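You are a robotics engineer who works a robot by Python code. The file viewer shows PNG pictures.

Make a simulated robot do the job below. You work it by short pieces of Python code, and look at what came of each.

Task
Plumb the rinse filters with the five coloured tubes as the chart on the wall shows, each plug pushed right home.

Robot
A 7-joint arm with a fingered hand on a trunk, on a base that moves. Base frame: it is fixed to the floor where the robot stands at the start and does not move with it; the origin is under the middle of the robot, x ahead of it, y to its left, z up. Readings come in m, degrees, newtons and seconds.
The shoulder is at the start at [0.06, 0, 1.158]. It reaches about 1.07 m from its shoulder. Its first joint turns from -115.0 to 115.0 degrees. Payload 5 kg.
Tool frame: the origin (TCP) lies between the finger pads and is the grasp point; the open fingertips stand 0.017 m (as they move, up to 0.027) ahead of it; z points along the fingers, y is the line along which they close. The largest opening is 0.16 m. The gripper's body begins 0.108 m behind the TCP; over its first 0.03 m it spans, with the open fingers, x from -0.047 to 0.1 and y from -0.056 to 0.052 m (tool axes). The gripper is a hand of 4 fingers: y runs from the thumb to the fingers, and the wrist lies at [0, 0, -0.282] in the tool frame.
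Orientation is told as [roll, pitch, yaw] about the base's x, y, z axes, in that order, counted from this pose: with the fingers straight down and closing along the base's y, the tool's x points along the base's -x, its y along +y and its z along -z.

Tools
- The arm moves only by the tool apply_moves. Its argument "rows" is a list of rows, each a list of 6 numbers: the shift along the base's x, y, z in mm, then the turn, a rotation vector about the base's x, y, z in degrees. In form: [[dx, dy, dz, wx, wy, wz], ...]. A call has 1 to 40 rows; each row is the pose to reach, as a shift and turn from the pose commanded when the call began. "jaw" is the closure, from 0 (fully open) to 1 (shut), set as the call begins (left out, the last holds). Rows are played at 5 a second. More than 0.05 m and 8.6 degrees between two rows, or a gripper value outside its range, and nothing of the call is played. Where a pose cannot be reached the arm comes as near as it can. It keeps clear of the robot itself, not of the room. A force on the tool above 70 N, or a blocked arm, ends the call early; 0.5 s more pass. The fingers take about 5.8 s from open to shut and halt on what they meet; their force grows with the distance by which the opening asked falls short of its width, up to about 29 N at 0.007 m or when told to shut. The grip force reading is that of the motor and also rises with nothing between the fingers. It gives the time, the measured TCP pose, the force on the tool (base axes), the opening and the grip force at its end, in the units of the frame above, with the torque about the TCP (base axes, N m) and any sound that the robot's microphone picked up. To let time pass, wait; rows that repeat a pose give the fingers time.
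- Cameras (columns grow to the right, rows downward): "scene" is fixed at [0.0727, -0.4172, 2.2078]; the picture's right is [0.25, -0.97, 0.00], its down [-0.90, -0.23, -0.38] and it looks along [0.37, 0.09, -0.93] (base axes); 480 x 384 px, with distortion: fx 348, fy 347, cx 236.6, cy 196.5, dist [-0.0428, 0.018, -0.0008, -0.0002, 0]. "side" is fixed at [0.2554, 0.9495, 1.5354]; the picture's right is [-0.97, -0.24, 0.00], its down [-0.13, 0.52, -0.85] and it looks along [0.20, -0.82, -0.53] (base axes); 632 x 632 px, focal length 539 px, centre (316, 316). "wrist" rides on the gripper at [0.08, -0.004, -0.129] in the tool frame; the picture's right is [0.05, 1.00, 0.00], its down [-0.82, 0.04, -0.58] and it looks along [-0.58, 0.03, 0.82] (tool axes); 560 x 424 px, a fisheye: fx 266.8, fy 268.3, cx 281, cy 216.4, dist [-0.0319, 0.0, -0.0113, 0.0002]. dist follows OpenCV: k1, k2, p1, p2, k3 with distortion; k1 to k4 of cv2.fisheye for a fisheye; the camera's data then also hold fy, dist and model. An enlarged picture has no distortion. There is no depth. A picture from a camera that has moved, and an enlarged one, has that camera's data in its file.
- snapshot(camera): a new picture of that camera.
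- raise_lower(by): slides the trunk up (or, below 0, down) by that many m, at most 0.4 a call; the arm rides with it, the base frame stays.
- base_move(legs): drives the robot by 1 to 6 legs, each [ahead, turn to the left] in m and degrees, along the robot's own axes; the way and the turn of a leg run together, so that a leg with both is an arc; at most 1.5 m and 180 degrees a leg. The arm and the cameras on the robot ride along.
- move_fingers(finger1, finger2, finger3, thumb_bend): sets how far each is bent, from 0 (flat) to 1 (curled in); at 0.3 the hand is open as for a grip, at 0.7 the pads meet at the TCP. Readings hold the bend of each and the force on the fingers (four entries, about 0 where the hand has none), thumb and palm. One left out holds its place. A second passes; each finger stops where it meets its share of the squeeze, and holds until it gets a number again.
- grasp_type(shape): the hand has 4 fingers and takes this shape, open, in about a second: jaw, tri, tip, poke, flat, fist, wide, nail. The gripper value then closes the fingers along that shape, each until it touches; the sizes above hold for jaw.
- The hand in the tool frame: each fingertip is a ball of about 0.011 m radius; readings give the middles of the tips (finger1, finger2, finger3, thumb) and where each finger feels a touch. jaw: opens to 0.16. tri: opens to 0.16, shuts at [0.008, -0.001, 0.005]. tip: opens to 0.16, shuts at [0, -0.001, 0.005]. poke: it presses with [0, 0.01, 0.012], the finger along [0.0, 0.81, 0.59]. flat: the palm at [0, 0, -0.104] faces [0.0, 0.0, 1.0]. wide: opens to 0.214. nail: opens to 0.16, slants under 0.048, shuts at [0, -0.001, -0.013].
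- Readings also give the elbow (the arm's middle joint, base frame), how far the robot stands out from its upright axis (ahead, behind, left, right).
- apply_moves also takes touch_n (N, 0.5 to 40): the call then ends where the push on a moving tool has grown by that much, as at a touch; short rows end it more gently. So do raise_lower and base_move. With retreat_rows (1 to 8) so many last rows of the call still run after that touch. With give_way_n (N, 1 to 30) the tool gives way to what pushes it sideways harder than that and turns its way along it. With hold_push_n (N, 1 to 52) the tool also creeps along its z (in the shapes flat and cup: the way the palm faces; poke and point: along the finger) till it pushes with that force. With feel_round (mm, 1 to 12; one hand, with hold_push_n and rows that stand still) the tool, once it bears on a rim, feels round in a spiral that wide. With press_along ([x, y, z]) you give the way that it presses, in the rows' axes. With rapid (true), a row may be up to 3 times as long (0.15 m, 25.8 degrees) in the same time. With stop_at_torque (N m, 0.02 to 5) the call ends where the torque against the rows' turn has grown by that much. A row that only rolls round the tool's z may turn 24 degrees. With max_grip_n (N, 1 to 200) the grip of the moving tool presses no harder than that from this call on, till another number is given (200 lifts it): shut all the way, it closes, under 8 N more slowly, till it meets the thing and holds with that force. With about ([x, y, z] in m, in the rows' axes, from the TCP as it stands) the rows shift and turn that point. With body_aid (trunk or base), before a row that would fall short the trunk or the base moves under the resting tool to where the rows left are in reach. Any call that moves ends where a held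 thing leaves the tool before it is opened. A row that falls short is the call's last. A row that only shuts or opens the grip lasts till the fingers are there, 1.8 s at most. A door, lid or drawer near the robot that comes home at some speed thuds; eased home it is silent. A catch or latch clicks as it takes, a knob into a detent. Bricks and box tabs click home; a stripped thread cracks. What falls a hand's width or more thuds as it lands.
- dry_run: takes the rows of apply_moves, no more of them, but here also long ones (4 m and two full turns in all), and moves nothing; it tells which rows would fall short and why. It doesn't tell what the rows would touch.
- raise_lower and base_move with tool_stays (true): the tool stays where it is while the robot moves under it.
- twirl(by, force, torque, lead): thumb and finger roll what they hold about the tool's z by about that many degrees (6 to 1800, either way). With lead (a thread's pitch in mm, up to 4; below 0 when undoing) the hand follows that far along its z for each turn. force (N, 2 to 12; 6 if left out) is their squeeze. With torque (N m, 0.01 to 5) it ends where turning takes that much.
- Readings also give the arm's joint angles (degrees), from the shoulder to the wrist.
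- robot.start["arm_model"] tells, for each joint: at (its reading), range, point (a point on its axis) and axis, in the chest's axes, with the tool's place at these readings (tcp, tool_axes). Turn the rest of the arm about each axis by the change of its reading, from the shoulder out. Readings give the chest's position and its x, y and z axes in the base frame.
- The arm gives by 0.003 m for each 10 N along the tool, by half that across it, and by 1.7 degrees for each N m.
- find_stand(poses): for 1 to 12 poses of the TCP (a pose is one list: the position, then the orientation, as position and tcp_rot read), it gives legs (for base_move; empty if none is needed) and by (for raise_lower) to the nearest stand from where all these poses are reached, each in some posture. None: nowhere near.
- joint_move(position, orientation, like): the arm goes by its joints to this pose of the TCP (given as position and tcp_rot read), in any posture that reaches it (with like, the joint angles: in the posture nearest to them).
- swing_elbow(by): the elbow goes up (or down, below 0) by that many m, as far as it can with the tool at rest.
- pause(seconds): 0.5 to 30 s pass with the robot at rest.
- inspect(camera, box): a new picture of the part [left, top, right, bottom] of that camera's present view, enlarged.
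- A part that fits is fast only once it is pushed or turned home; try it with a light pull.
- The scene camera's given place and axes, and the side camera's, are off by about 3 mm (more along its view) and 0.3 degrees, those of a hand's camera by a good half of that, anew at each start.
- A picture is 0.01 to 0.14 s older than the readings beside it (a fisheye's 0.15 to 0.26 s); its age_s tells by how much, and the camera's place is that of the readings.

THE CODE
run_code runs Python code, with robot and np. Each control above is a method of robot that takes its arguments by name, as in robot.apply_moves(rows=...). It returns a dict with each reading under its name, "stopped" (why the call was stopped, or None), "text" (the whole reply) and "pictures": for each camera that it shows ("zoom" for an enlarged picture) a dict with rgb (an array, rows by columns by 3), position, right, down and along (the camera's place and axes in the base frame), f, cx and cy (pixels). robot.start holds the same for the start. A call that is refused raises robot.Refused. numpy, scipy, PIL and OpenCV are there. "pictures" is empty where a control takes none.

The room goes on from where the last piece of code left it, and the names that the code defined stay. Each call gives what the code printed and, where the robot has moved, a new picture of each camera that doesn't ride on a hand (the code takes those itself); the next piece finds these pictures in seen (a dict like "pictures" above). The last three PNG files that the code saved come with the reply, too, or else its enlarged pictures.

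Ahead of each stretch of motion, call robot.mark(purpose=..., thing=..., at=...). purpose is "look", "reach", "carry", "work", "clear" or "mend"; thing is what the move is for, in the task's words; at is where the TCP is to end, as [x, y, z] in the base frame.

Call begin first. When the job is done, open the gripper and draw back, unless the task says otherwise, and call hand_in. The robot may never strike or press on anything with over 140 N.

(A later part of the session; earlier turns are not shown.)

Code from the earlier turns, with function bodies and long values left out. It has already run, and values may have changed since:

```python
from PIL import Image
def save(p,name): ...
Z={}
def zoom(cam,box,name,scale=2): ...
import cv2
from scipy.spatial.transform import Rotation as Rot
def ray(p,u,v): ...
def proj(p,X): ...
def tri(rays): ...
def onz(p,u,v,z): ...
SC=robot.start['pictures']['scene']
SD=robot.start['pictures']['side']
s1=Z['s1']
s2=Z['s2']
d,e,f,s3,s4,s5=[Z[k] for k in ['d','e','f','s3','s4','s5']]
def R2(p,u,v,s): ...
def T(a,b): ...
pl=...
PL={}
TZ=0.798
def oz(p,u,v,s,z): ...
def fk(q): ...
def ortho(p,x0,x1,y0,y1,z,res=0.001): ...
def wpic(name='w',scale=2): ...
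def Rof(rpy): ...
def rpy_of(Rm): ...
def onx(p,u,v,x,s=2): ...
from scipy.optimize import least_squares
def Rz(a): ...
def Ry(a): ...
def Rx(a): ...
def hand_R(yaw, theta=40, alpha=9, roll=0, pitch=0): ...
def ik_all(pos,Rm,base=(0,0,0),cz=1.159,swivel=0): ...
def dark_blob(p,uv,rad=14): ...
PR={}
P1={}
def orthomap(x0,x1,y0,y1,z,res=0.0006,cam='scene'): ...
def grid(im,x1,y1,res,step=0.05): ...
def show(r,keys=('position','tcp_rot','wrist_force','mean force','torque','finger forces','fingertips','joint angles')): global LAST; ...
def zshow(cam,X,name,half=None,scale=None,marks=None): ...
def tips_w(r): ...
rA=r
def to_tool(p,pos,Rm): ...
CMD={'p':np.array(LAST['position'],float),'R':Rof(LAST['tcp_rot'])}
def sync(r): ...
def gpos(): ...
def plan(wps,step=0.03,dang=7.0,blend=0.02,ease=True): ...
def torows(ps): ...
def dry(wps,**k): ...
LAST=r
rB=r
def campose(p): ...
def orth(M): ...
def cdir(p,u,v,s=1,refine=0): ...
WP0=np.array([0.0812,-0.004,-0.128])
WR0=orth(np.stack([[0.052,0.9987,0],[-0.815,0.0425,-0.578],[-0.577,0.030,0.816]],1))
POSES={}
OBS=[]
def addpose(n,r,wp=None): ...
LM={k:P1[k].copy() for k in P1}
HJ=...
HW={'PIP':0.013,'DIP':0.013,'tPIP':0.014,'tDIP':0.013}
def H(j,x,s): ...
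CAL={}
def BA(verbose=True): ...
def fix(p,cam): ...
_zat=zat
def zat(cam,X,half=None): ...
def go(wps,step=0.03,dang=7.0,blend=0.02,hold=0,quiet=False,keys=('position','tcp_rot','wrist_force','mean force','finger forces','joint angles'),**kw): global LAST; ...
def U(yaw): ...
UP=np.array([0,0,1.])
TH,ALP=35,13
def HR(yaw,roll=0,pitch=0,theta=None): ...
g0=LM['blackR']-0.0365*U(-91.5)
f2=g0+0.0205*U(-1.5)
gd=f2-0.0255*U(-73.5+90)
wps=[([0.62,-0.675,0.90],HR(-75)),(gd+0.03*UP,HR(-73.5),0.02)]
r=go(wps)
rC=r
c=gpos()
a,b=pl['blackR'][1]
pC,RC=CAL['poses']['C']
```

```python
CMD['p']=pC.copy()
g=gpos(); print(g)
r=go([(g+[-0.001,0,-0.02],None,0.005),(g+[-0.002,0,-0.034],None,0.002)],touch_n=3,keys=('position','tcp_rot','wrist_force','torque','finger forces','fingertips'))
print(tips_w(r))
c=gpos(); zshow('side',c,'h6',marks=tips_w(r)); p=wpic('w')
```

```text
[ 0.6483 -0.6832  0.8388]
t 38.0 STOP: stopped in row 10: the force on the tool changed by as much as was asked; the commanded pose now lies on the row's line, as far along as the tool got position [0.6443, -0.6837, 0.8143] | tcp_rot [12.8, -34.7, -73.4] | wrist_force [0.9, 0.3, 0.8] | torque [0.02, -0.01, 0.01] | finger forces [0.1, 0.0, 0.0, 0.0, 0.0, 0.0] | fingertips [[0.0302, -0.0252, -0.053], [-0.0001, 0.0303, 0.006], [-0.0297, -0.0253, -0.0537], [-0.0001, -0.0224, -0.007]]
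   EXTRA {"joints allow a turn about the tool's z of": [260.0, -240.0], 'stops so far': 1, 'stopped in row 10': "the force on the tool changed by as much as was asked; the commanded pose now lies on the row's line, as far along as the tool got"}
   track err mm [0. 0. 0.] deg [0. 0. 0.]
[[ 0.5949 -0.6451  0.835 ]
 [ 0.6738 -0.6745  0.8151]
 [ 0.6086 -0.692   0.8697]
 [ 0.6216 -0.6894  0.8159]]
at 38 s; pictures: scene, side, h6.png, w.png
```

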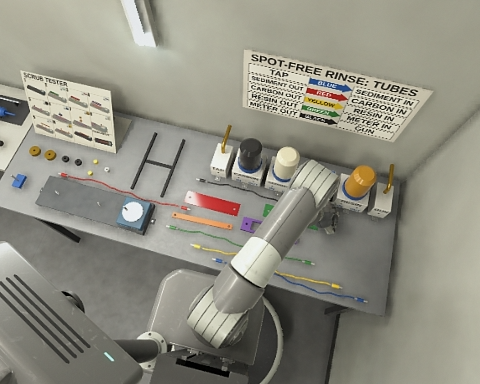

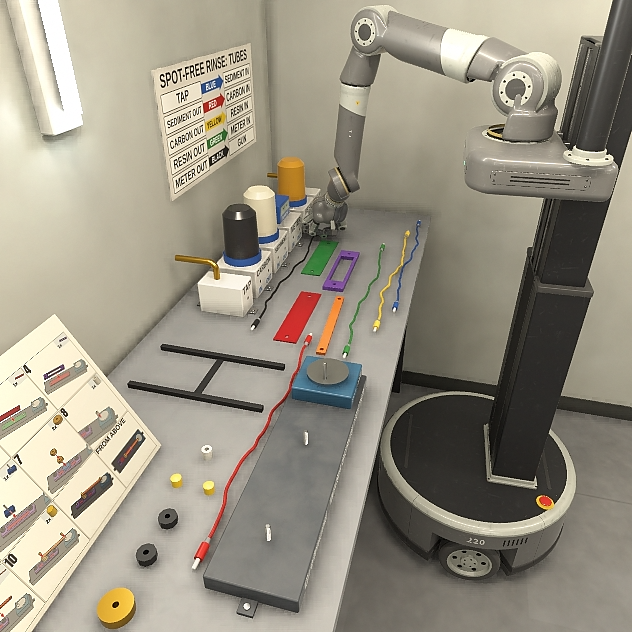

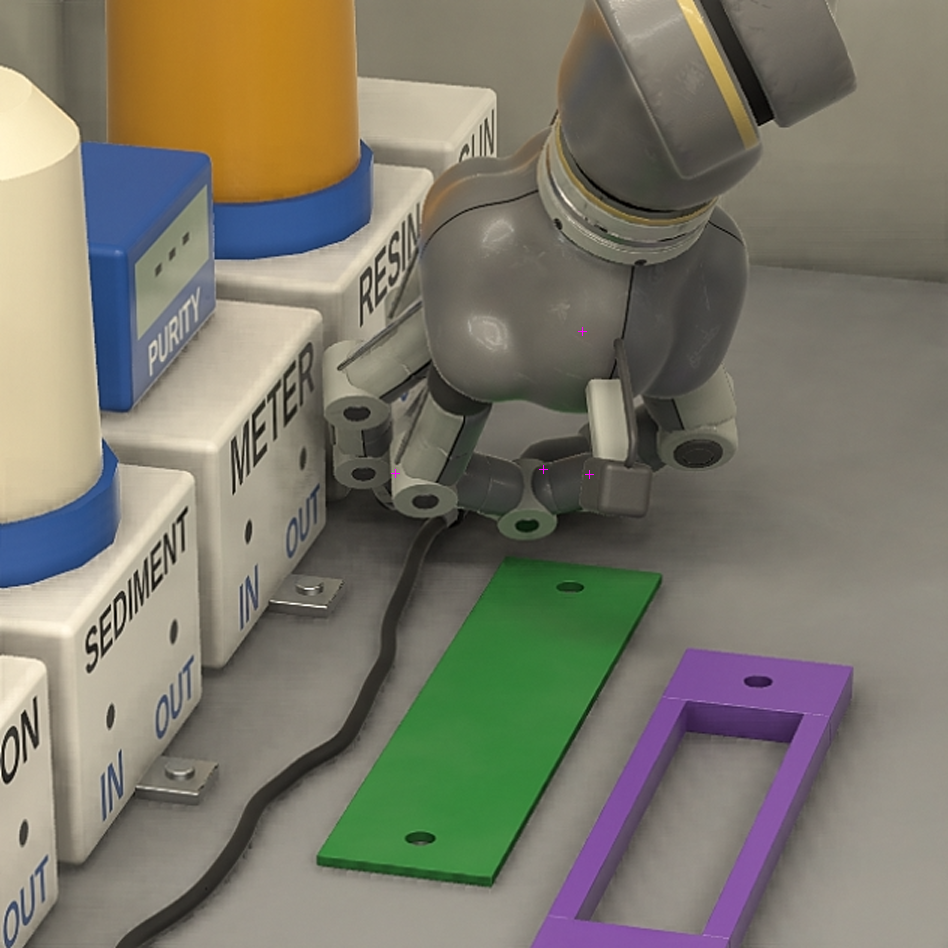

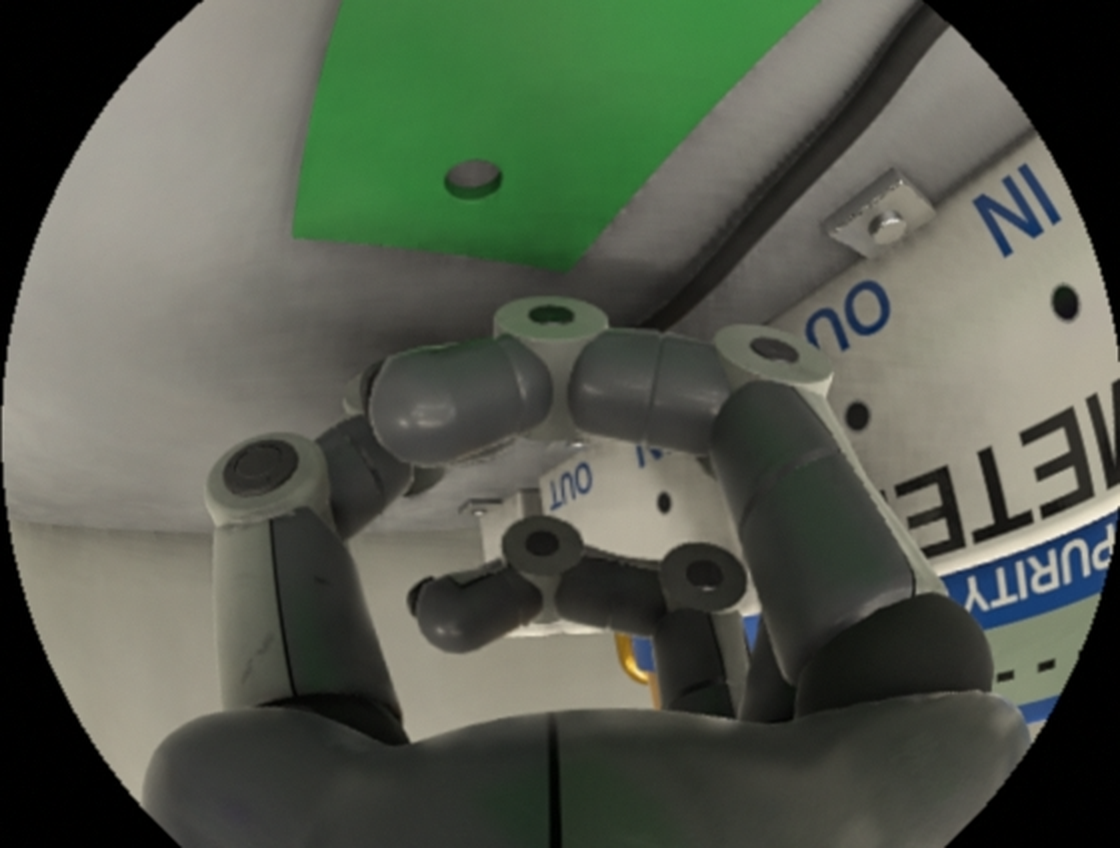

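```python
def crop(p,X,half,scale,circles=()):
    u,v=proj(p,X); u0,v0=int(u-half),int(v-half)
    M=np.array([[scale,0,-u0*scale],[0,scale,-v0*scale]],float)
    im=cv2.warpAffine(np.asarray(p['rgb']).astype(np.uint8),M,(int(2*half*scale),)*2,flags=cv2.INTER_CUBIC)
    im=(255*(im/255.)**0.7).astype(np.uint8)
    for c,rad in circles:
        uu,vv=proj(p,c); rr=np.linalg.norm(proj(p,c+rad*p['right'])-[uu,vv])
        cv2.circle(im,(int((uu-u0)*scale),int((vv-v0)*scale)),int(rr*scale),(255,0,255),1)
    return im
def tw(n,r): return CAL['poses'][n][0]+np.array(r['fingertips'])@CAL['poses'][n][1].T
tB=tw('B',rB); tA=tw('A',rA)
a=crop(fix(Z['h4'],'side'),(tB[1]+tB[3])/2,130,3.5,[(tB[1],.011),(tB[3],.011),(tB[0],.011)])
b=crop(fix(Z['h1'],'scene'),(tA[1]+tA[3])/2,91,5,[(tA[1],.011),(tA[3],.011),(tA[2],.011)])
Image.fromarray(np.hstack([a,b])).save('t.png')
```

```text
at 38 s; pictures: t.png
```

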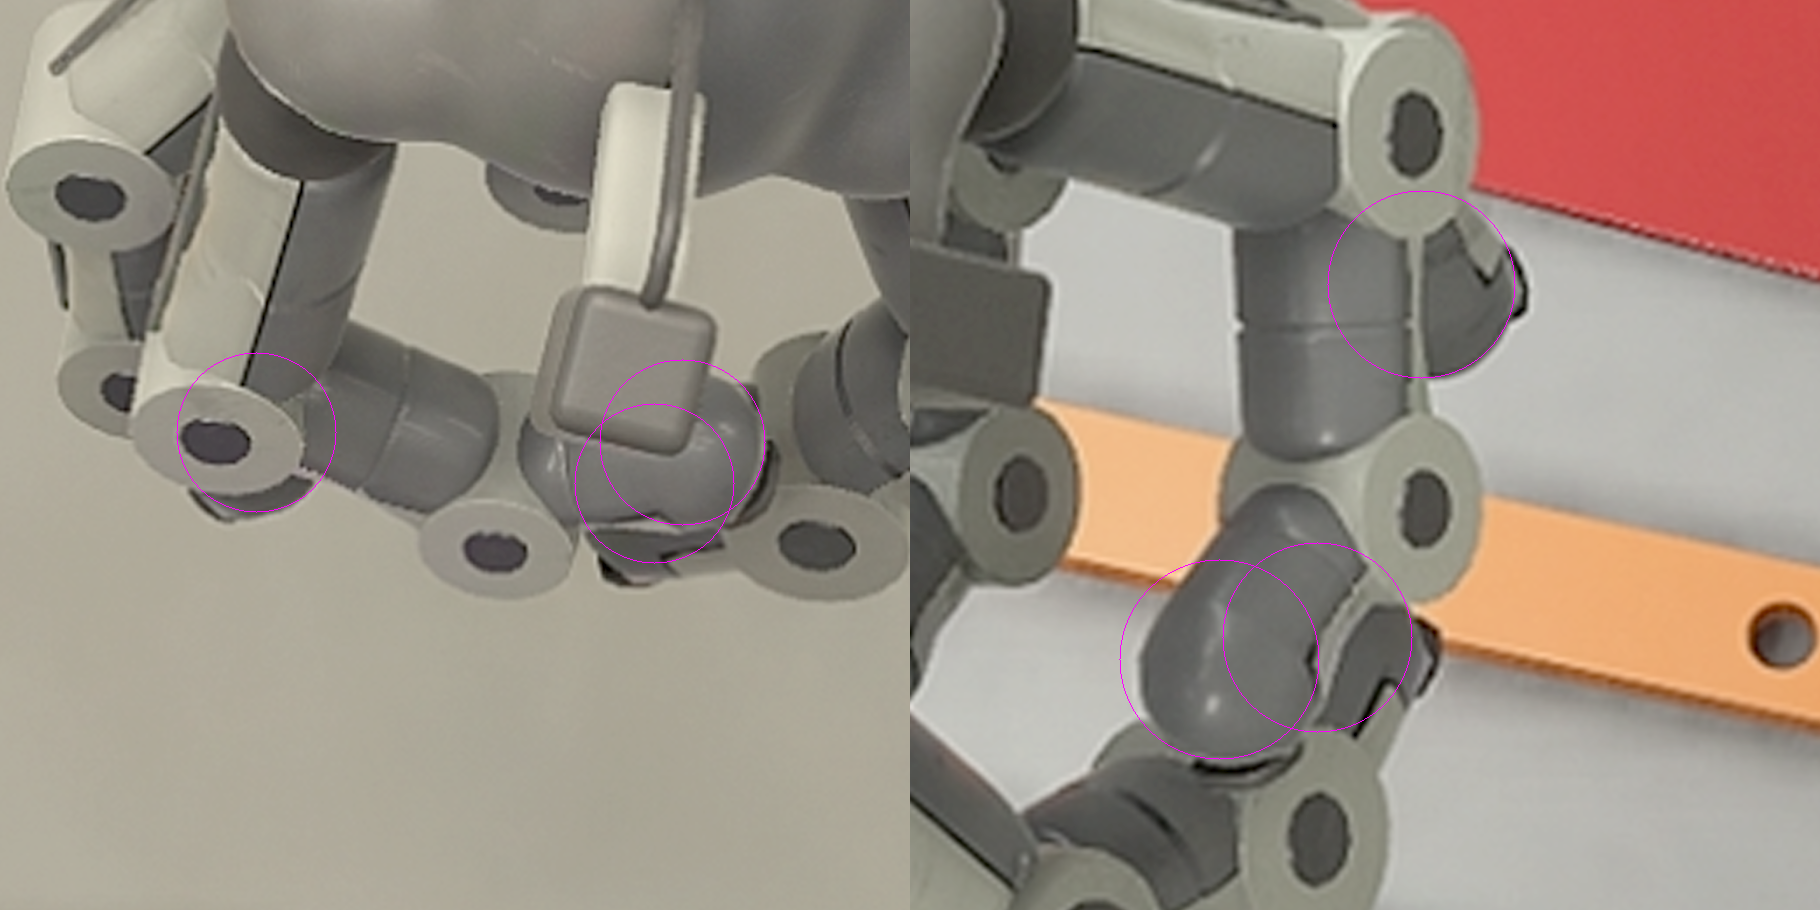

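```python
TZ=0.799
CMD['R']=HR(-73.5)
GO=np.array([0,0.005,0.0]); print(gpos())
ALP=9.5
FK=('position','wrist_force','mean force','torque','width','gripper_force','bend','finger forces','fingertips')
r=go([([0.6385,-0.6755,0.8135],HR(-89))],step=0.003,dang=3.5,keys=FK)
r=robot.move_fingers(finger2=0.78,thumb_bend=0.76); show(r,FK)
r=robot.pause(seconds=1.5); show(r,FK); print(r['text'])
c=gpos(); zshow('side',c,'h6',marks=tips_w(r)); zshow('scene',c,'h5',marks=tips_w(r)); p=wpic('w')
```

```text
[ 0.6488 -0.6817  0.8152]
t 39.9 STOP: None position [0.6354, -0.6775, 0.8128] | wrist_force [-1.5, 1.1, 3.7] | torque [0.02, -0.11, 0.03] | width 0.0404 | gripper_force 2.5 | bend [1.0, 0.63, 1.0, 0.61] | finger forces [0.0, 4.6, 0.0, 0.0, 0.0, 0.0] | fingertips [[0.0302, -0.0252, -0.053], [0.0, 0.026, 0.0046], [-0.0297, -0.0253, -0.0537], [-0.0001, -0.021, -0.0066]]
   EXTRA {'touch': [None, [0.0061, 0.0229, 0.016], None, None], "joints allow a turn about the tool's z of": [270.0, -280.0], 'stops so far': 1}
   track err mm [ 1.8 -1.4 -0. ] deg [-0.1 -0.2  0.1]
t 41.2 STOP: None position [0.6362, -0.6767, 0.8148] | wrist_force [3.1, 0.2, 5.6] | mean force [1.05, 0.71, 6.19] | torque [-0.04, -0.16, 0.01] | width 0.0426 | gripper_force 3.9 | bend [1.0, 0.65, 1.0, 0.78] | finger forces [0.1, 7.0, 0.0, 0.0, 0.0, 0.0] | fingertips [[0.0302, -0.0252, -0.053], [0.0007, 0.0204, 0.0051], [-0.0297, -0.0253, -0.0537], [0.0005, 0.0077, -0.0162]]
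   EXTRA {'touch': [None, [0.0048, 0.0183, 0.0139], None, None], 'stops so far': 1}
t 42.7 STOP: None position [0.6357, -0.6766, 0.815] | wrist_force [-0.2, 0.7, 6.2] | mean force [1.5, 0.82, 6.42] | torque [-0.02, -0.16, 0.02] | width 0.0436 | gripper_force 4.5 | bend [1.0, 0.65, 1.0, 0.78] | finger forces [0.0, 8.0, 0.0, 0.0, 0.0, 0.1] | fingertips [[0.0302, -0.0252, -0.053], [-0.0004, 0.0208, 0.0049], [-0.0297, -0.0253, -0.0537], [0.0003, 0.006, -0.014]]
   EXTRA {'touch': [None, [0.0042, 0.018, 0.0117], None, None], 'stops so far': 1}
clock: 42.7
position: [0.6357, -0.6766, 0.815]
tcp_rot: [9.8, -35.4, -89.3]
wrist_force: [-0.2, 0.7, 6.2]
mean force: [1.5, 0.82, 6.42]
torque: [-0.02, -0.16, 0.02]
width: 0.0436
gripper_force: 4.5
shape: fingers
bend: [1.0, 0.65, 1.0, 0.78]
finger forces: [0.0, 8.0, 0.0, 0.0, 0.0, 0.1]
fingertips: [[0.0302, -0.0252, -0.053], [-0.0004, 0.0208, 0.0049], [-0.0297, -0.0253, -0.0537], [0.0003, 0.006, -0.014]]
touch: [-, [0.0042, 0.018, 0.0117], -, -]
joint angles: [9.0, 73.1, -12.0, 96.6, 77.7, -25.0, -80.5]
elbow: [0.4917, -0.422, 1.4117]
trunk travel left (down, up): [-0.947, 0.043]
robot x, y, heading: [0.0552, -0.363, 0.8]
stands out: [0.638, 0.302, 0.345, 0.349]
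chest position: [0.055, -0.3617, 1.3387]
chest axes: [[0.9998, 0.0204, 0.0002], [-0.0204, 0.9998, -0.0003], [-0.0002, 0.0003, 1.0]]
stops so far: 1
at 43 s; pictures: scene, side, h6.png, h5.png, w.png
```

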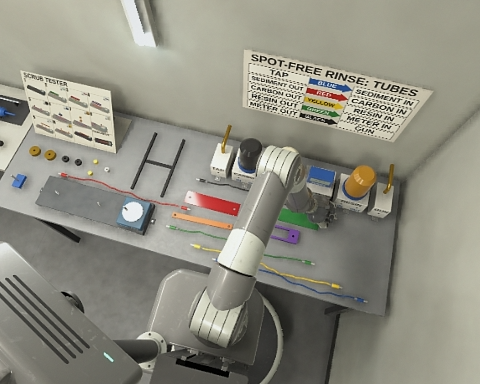

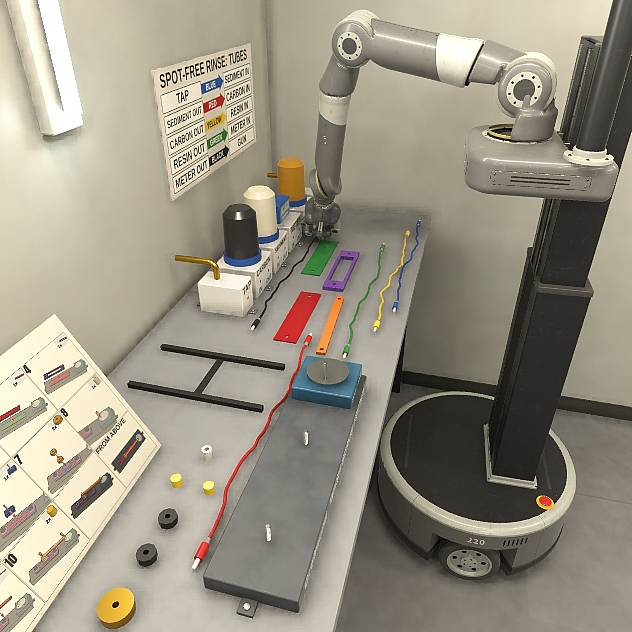

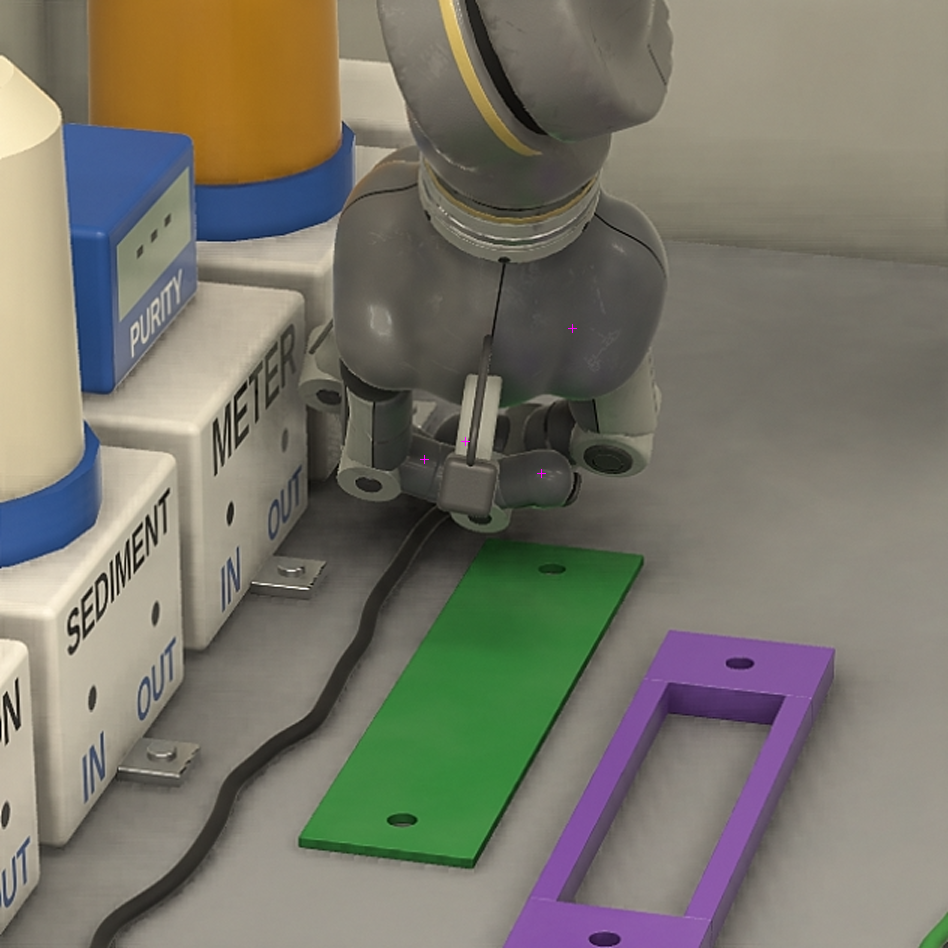

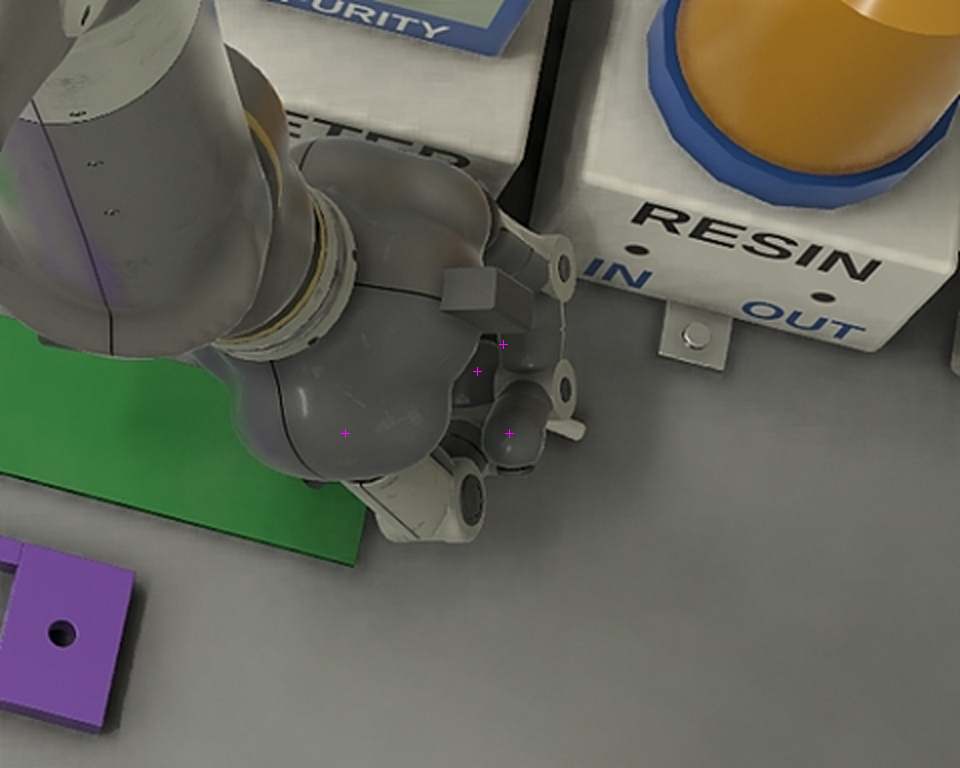

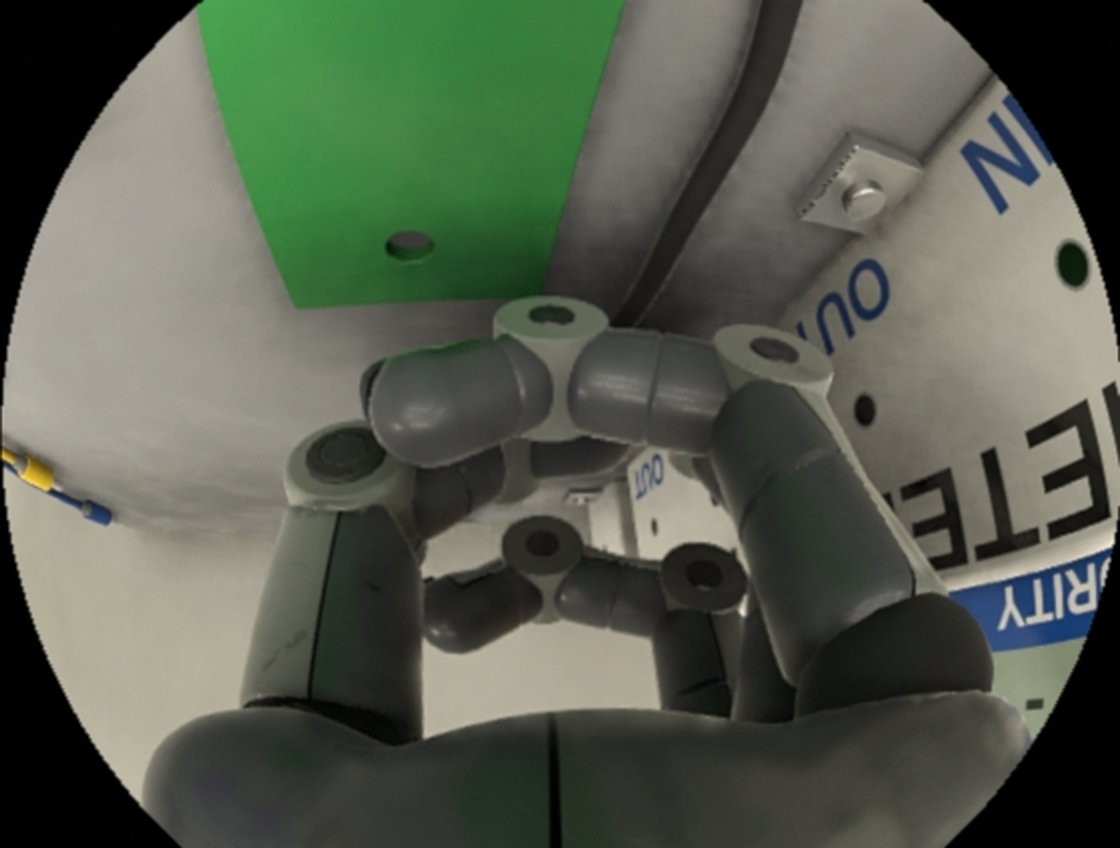

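```python
PZ=TZ+0.0073
print(oz(Z['h5'],585,432,2,PZ),oz(Z['h5'],550,426,2,PZ))
robot.mark(purpose='mend',thing='black tube, right plug',at=[0.63,-0.675,0.835])
r=go([(gpos()+[-0.002,0,0.022],None)],step=0.01,keys=FK)
r=robot.move_fingers(finger2=0.62,thumb_bend=0.56); show(r,FK)
r=robot.pause(seconds=0.5); show(r,FK)
c=gpos(); zshow('side',c,'h6',marks=tips_w(r)); zshow('scene',c,'h5',marks=tips_w(r)); p=wpic('w')
```

```text
[ 0.6344 -0.7121  0.8063] [ 0.6335 -0.6997  0.8063]
t 43.9 STOP: None position [0.6321, -0.6773, 0.8343] | wrist_force [-0.7, -0.7, 0.5] | torque [0.02, -0.02, 0.03] | width 0.0437 | gripper_force 0.1 | bend [1.0, 0.65, 1.0, 0.78] | finger forces [0.0, 0.0, 0.0, 0.0, 0.0, 0.0] | fingertips [[0.0302, -0.0252, -0.053], [-0.0004, 0.0201, 0.0058], [-0.0297, -0.0253, -0.0537], [-0.0001, 0.0059, -0.013]]
   EXTRA {"joints allow a turn about the tool's z of": [270.0, -280.0], 'stops so far': 1}
   track err mm [ 0.5 -1.2 -0.5] deg [-0.1  0.1  0.1]
t 45.1 STOP: None position [0.6321, -0.6772, 0.8341] | wrist_force [-0.4, -0.3, 0.2] | mean force [-0.13, 0.02, 0.1] | torque [0.01, -0.03, 0.04] | width 0.0422 | gripper_force 0.1 | bend [1.0, 0.62, 1.0, 0.58] | finger forces [0.0, 0.1, 0.0, 0.0, 0.0, 0.1] | fingertips [[0.0302, -0.0252, -0.053], [0.0001, 0.0261, 0.0071], [-0.0297, -0.0253, -0.0537], [0.0007, -0.0283, -0.0039]]
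   EXTRA {'stops so far': 1}
t 45.6 STOP: None position [0.6321, -0.6772, 0.8341] | wrist_force [0.6, -0.2, -1.2] | mean force [-0.04, -0.32, 0.24] | torque [0.0, 0.0, -0.02] | width 0.0422 | gripper_force 0.1 | bend [1.0, 0.62, 1.0, 0.57] | finger forces [0.0, 0.1, 0.0, 0.1, 0.0, 0.0] | fingertips [[0.0302, -0.0252, -0.053], [0.0001, 0.0261, 0.0071], [-0.0297, -0.0253, -0.0537], [0.0007, -0.0283, -0.0039]]
   EXTRA {'stops so far': 1}
at 46 s; pictures: scene, side, h6.png, h5.png, w.png
```

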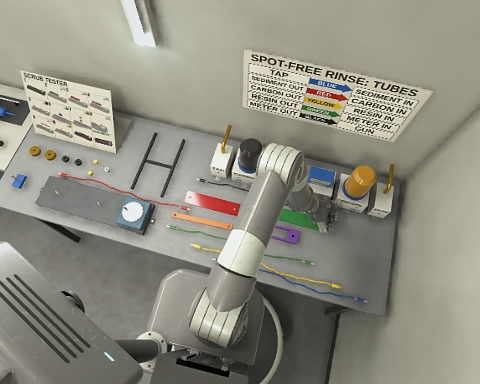

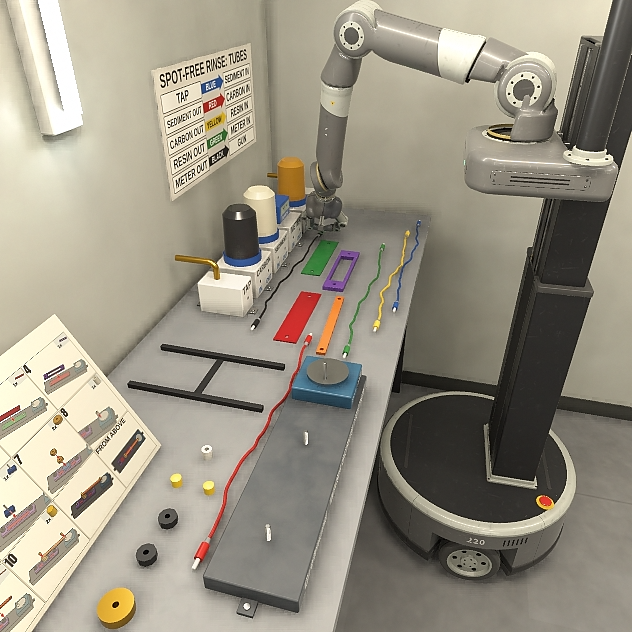

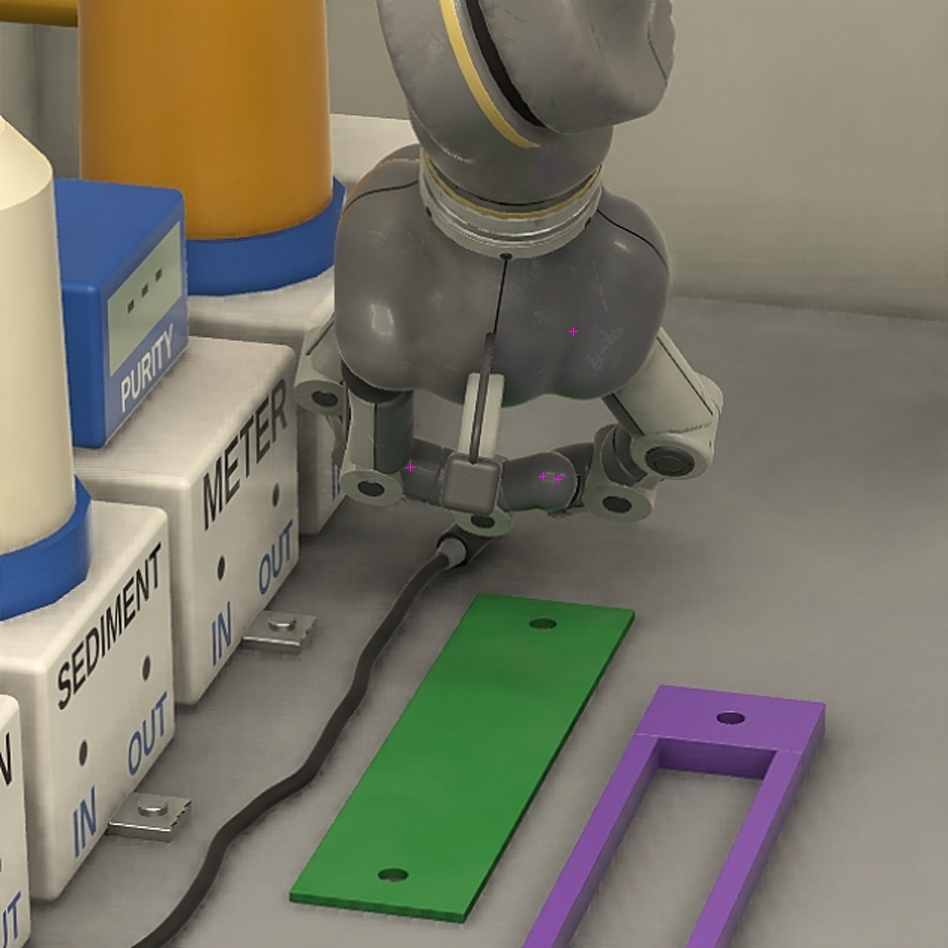

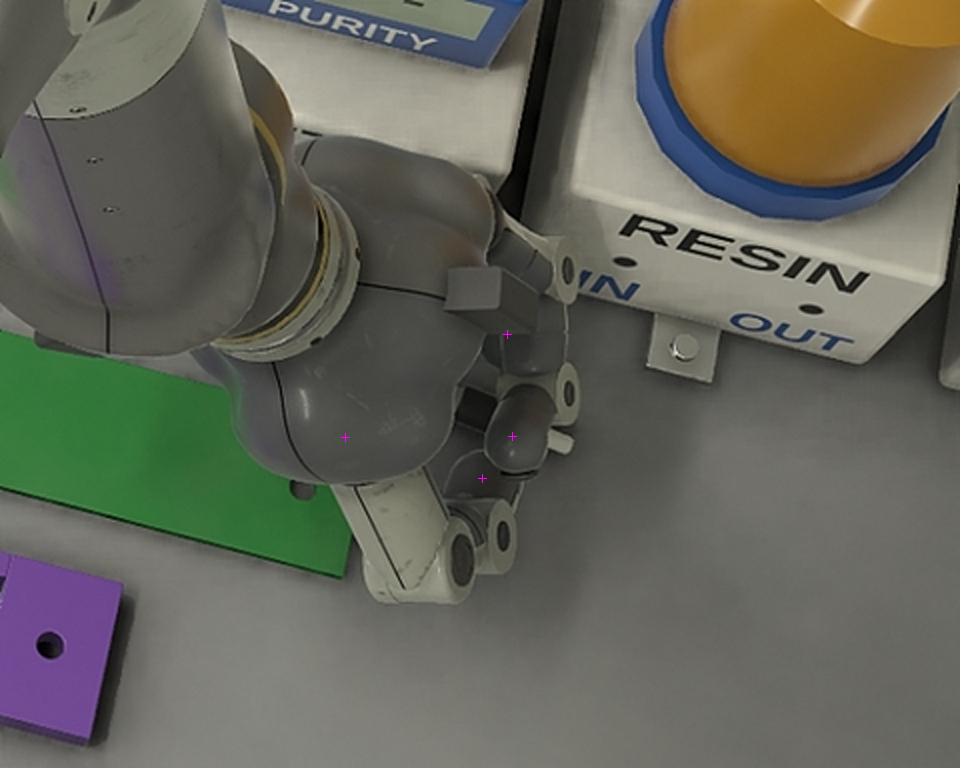

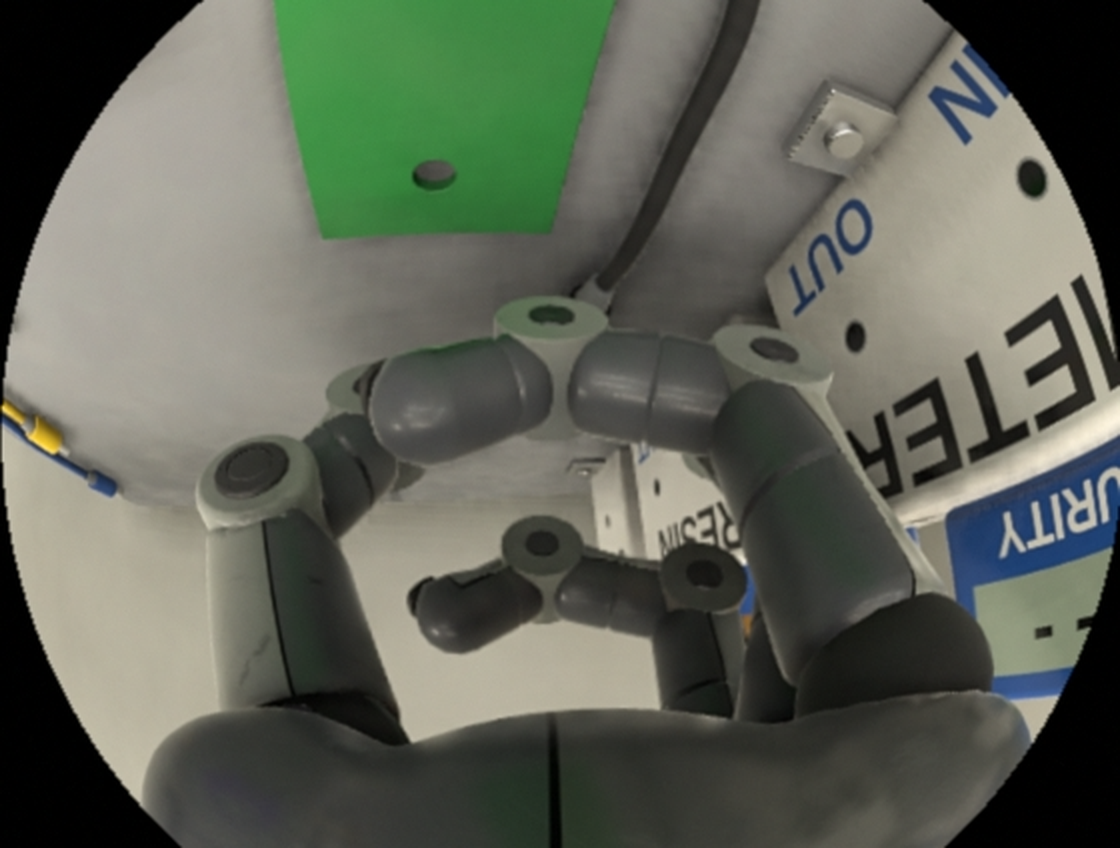

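```python
tip=oz(Z['h5'],573,447,2,PZ); mid=oz(Z['h5'],474,408,2,PZ); w=fix(Z['w'],'wrist')
tail,er=tri([R2(Z['h6'],445,558,1.5),R2(w,603,286,2)])
print(tip,mid,tail,er,oz(w,603,286,2,PZ),oz(Z['h6'],445,558,1.5,PZ))
print(np.degrees(np.arctan2(*(tip-tail)[[1,0]])),np.degrees(np.arctan2(*(tip-mid)[[1,0]])))
print(tips_w(r))
```

```text
[ 0.6333 -0.7123  0.8063] [ 0.6391 -0.6759  0.8063] [ 0.6437 -0.6669  0.8027] [0.0007658148359105711, 0.000765814835910588] [ 0.6428 -0.6621  0.8063] [ 0.6409 -0.6584  0.8063]
-102.91631772974871 -99.05224542513888
[[ 0.5977 -0.6253  0.8561]
 [ 0.659  -0.6782  0.8318]
 [ 0.5983 -0.6739  0.8911]
 [ 0.6035 -0.6776  0.8331]]
at 46 s; pictures: none, as the robot has not moved
```

```python
ALP=9; GO=np.array([0,0.0,0.0]); g=gpos(); print(g)
robot.mark(purpose='reach',thing='black tube, right plug',at=[0.63,-0.675,0.816])
r=go([([0.6305,-0.6745,g[2]-0.012],HR(-93),0.005),([0.6275,-0.674,g[2]-0.0182],HR(-97),0.003)],touch_n=2.5,keys=FK)
r=robot.move_fingers(finger2=0.80,thumb_bend=0.60); show(r,FK)
r=robot.pause(seconds=1.0); show(r,FK)
c=gpos(); zshow('side',c,'h6',marks=tips_w(r)); zshow('scene',c,'h5',marks=tips_w(r)); p=wpic('w')
```

```text
[ 0.6316 -0.6761  0.8348]
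t 47.2 STOP: None position [0.6281, -0.6734, 0.8149] | wrist_force [0.6, 0.3, -0.3] | torque [0.0, 0.01, 0.02] | width 0.042 | gripper_force 0.2 | bend [1.0, 0.62, 1.0, 0.57] | finger forces [0.1, 0.2, 0.0, 0.0, 0.1, 0.0] | fingertips [[0.0302, -0.0252, -0.053], [0.0001, 0.0261, 0.0071], [-0.0297, -0.0253, -0.0537], [0.0007, -0.0283, -0.0039]]
   EXTRA {"joints allow a turn about the tool's z of": [320.0, -80.0], 'stops so far': 1}
   track err mm [ 0.6  0.6 -1.7] deg [-0.1  0.  -0.1]
t 48.4 STOP: None position [0.6279, -0.6732, 0.815] | wrist_force [0.2, 0.1, 1.2] | mean force [0.33, -0.15, 0.65] | torque [0.03, -0.03, -0.01] | width 0.0411 | gripper_force 5.7 | bend [1.0, 0.76, 1.0, 0.57] | finger forces [0.1, 6.0, 0.0, 0.1, 5.4, 0.0] | fingertips [[0.0302, -0.0252, -0.053], [-0.0002, -0.0005, -0.0049], [-0.0297, -0.0253, -0.0537], [-0.0001, -0.0276, -0.0059]]
   EXTRA {'touch': [None, [0.0057, -0.0066, 0.0041], None, [0.0019, -0.0199, 0.004]], 'stops so far': 1}
t 49.6 STOP: None position [0.628, -0.6731, 0.8151] | wrist_force [-0.4, -0.1, 1.3] | mean force [-0.19, 0.05, 0.21] | torque [-0.01, 0.0, -0.03] | width 0.0406 | gripper_force 9.9 | bend [1.0, 0.75, 1.0, 0.59] | finger forces [0.0, 10.1, 0.0, 0.1, 10.1, 0.1] | fingertips [[0.0302, -0.0252, -0.053], [0.0, 0.0006, -0.0041], [-0.0297, -0.0253, -0.0537], [-0.0008, -0.0255, -0.0059]]
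   EXTRA {'touch': [None, [0.0054, -0.0051, 0.0056], None, [0.0027, -0.0177, 0.0073]], 'stops so far': 1}
at 50 s; pictures: scene, side, h6.png, h5.png, w.png
```

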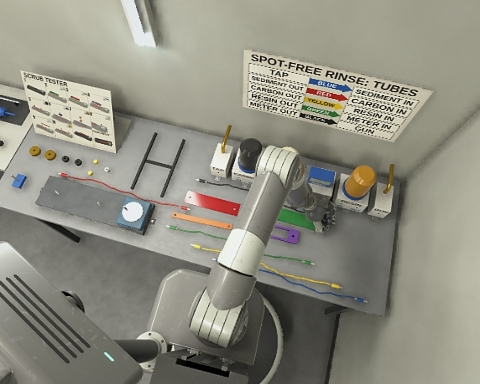

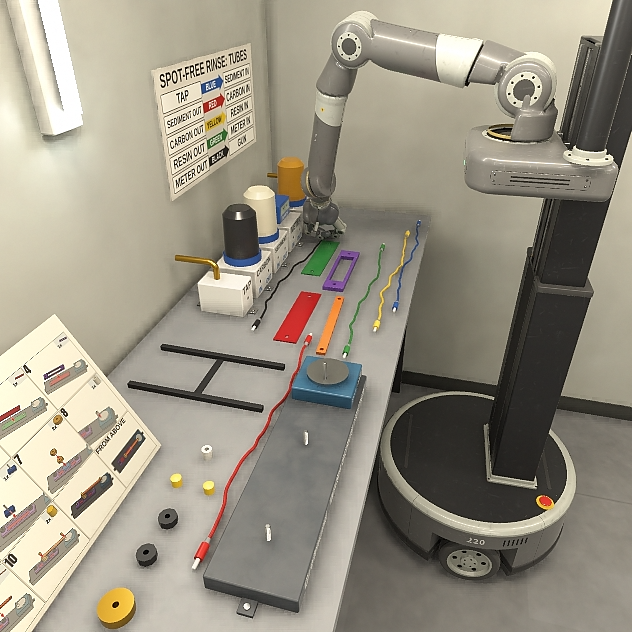

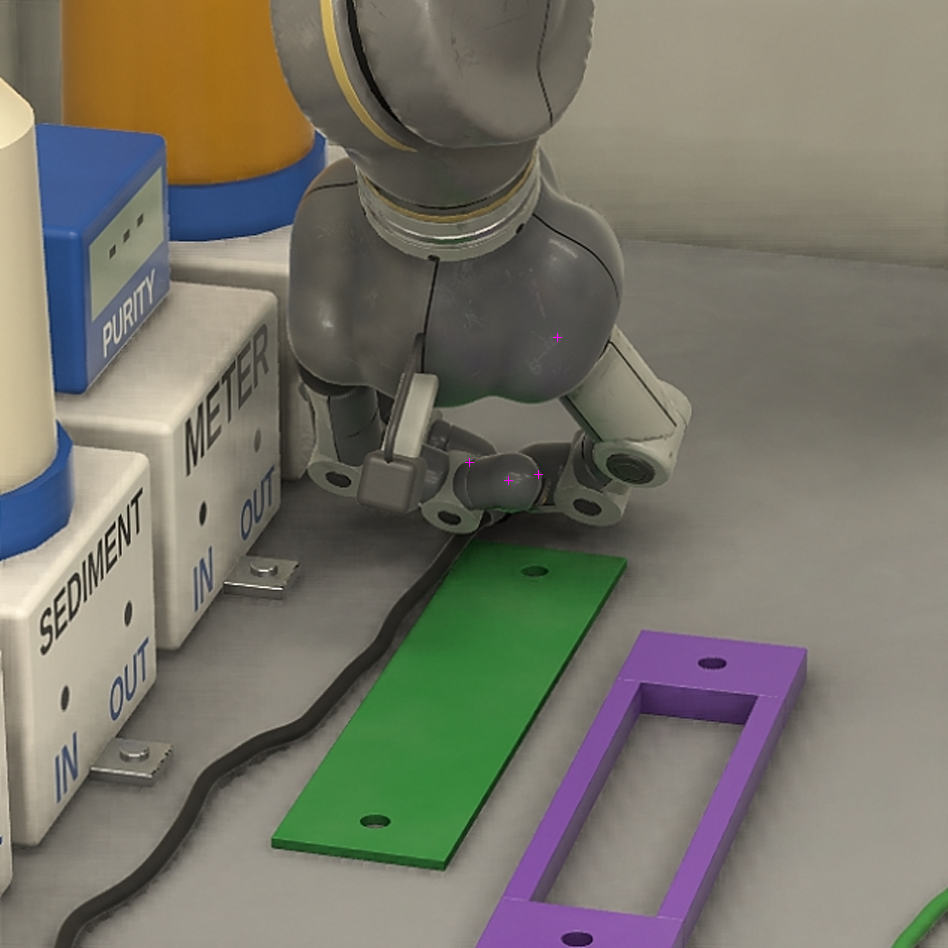

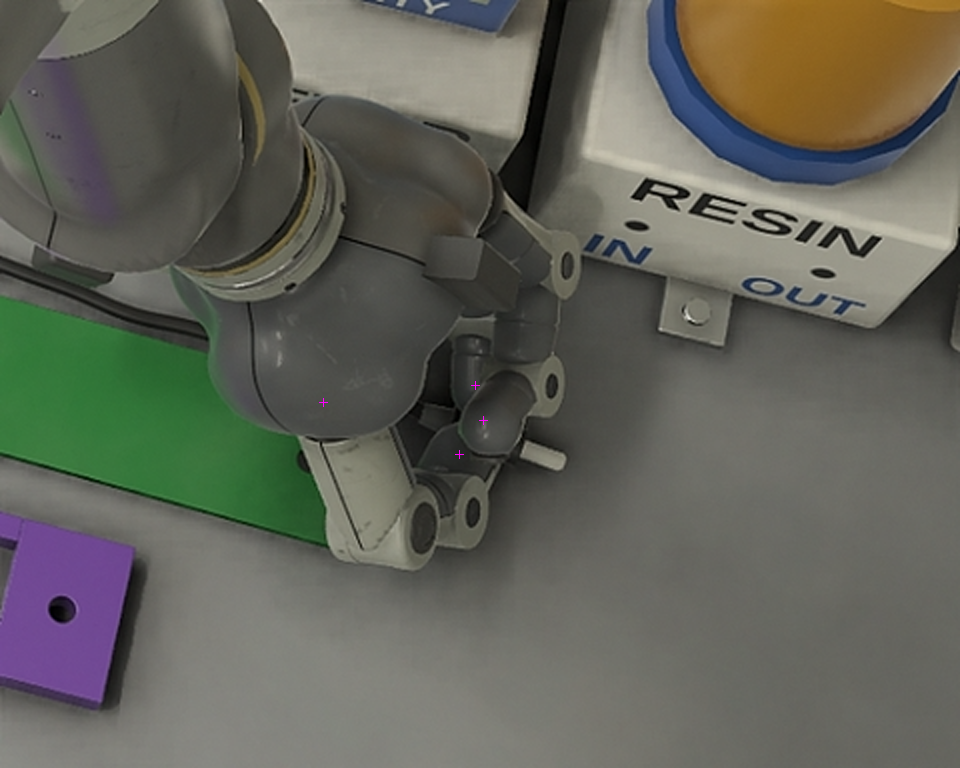

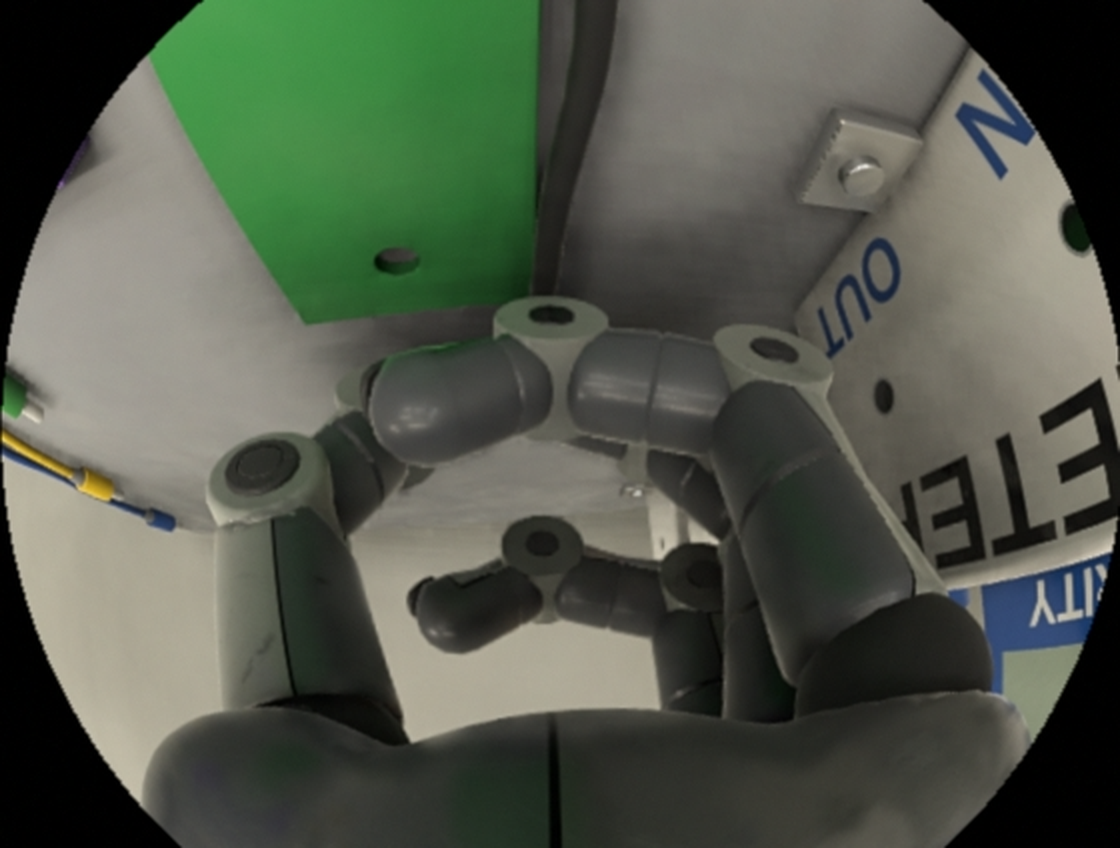

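```python
robot.mark(purpose='carry',thing='black tube, right plug',at=[0.66,-0.872,0.845])
r=go([(gpos()+[-0.003,-0.003,0.016],None,0.006),(gpos()+[-0.02,-0.02,0.05],HR(-85),0.012)],keys=FK)
c=gpos(); zshow('side',c,'h6',marks=tips_w(r)); zshow('scene',c,'h5',marks=tips_w(r)); p=wpic('w')
```

```text
t 51.5 STOP: None position [0.6091, -0.6952, 0.8677] | wrist_force [0.9, 0.1, -0.8] | torque [0.01, -0.01, -0.02] | width 0.0399 | gripper_force 9.8 | bend [1.0, 0.75, 1.0, 0.44] | finger forces [0.0, 10.1, 0.1, 0.0, 9.8, 0.1] | fingertips [[0.0302, -0.0252, -0.053], [0.0, 0.0006, -0.0041], [-0.0297, -0.0253, -0.0537], [0.0003, -0.0261, -0.0072]]
   EXTRA {'touch': [None, [0.0051, -0.0041, 0.0056], None, [0.0036, -0.0177, 0.0063]], "joints allow a turn about the tool's z of": [270.0, -270.0], 'stops so far': 1}
   track err mm [ 1.6 -1.2  1.1] deg [-0.   0.2 -0.2]
at 52 s; pictures: scene, side, h6.png, h5.png, w.png
```

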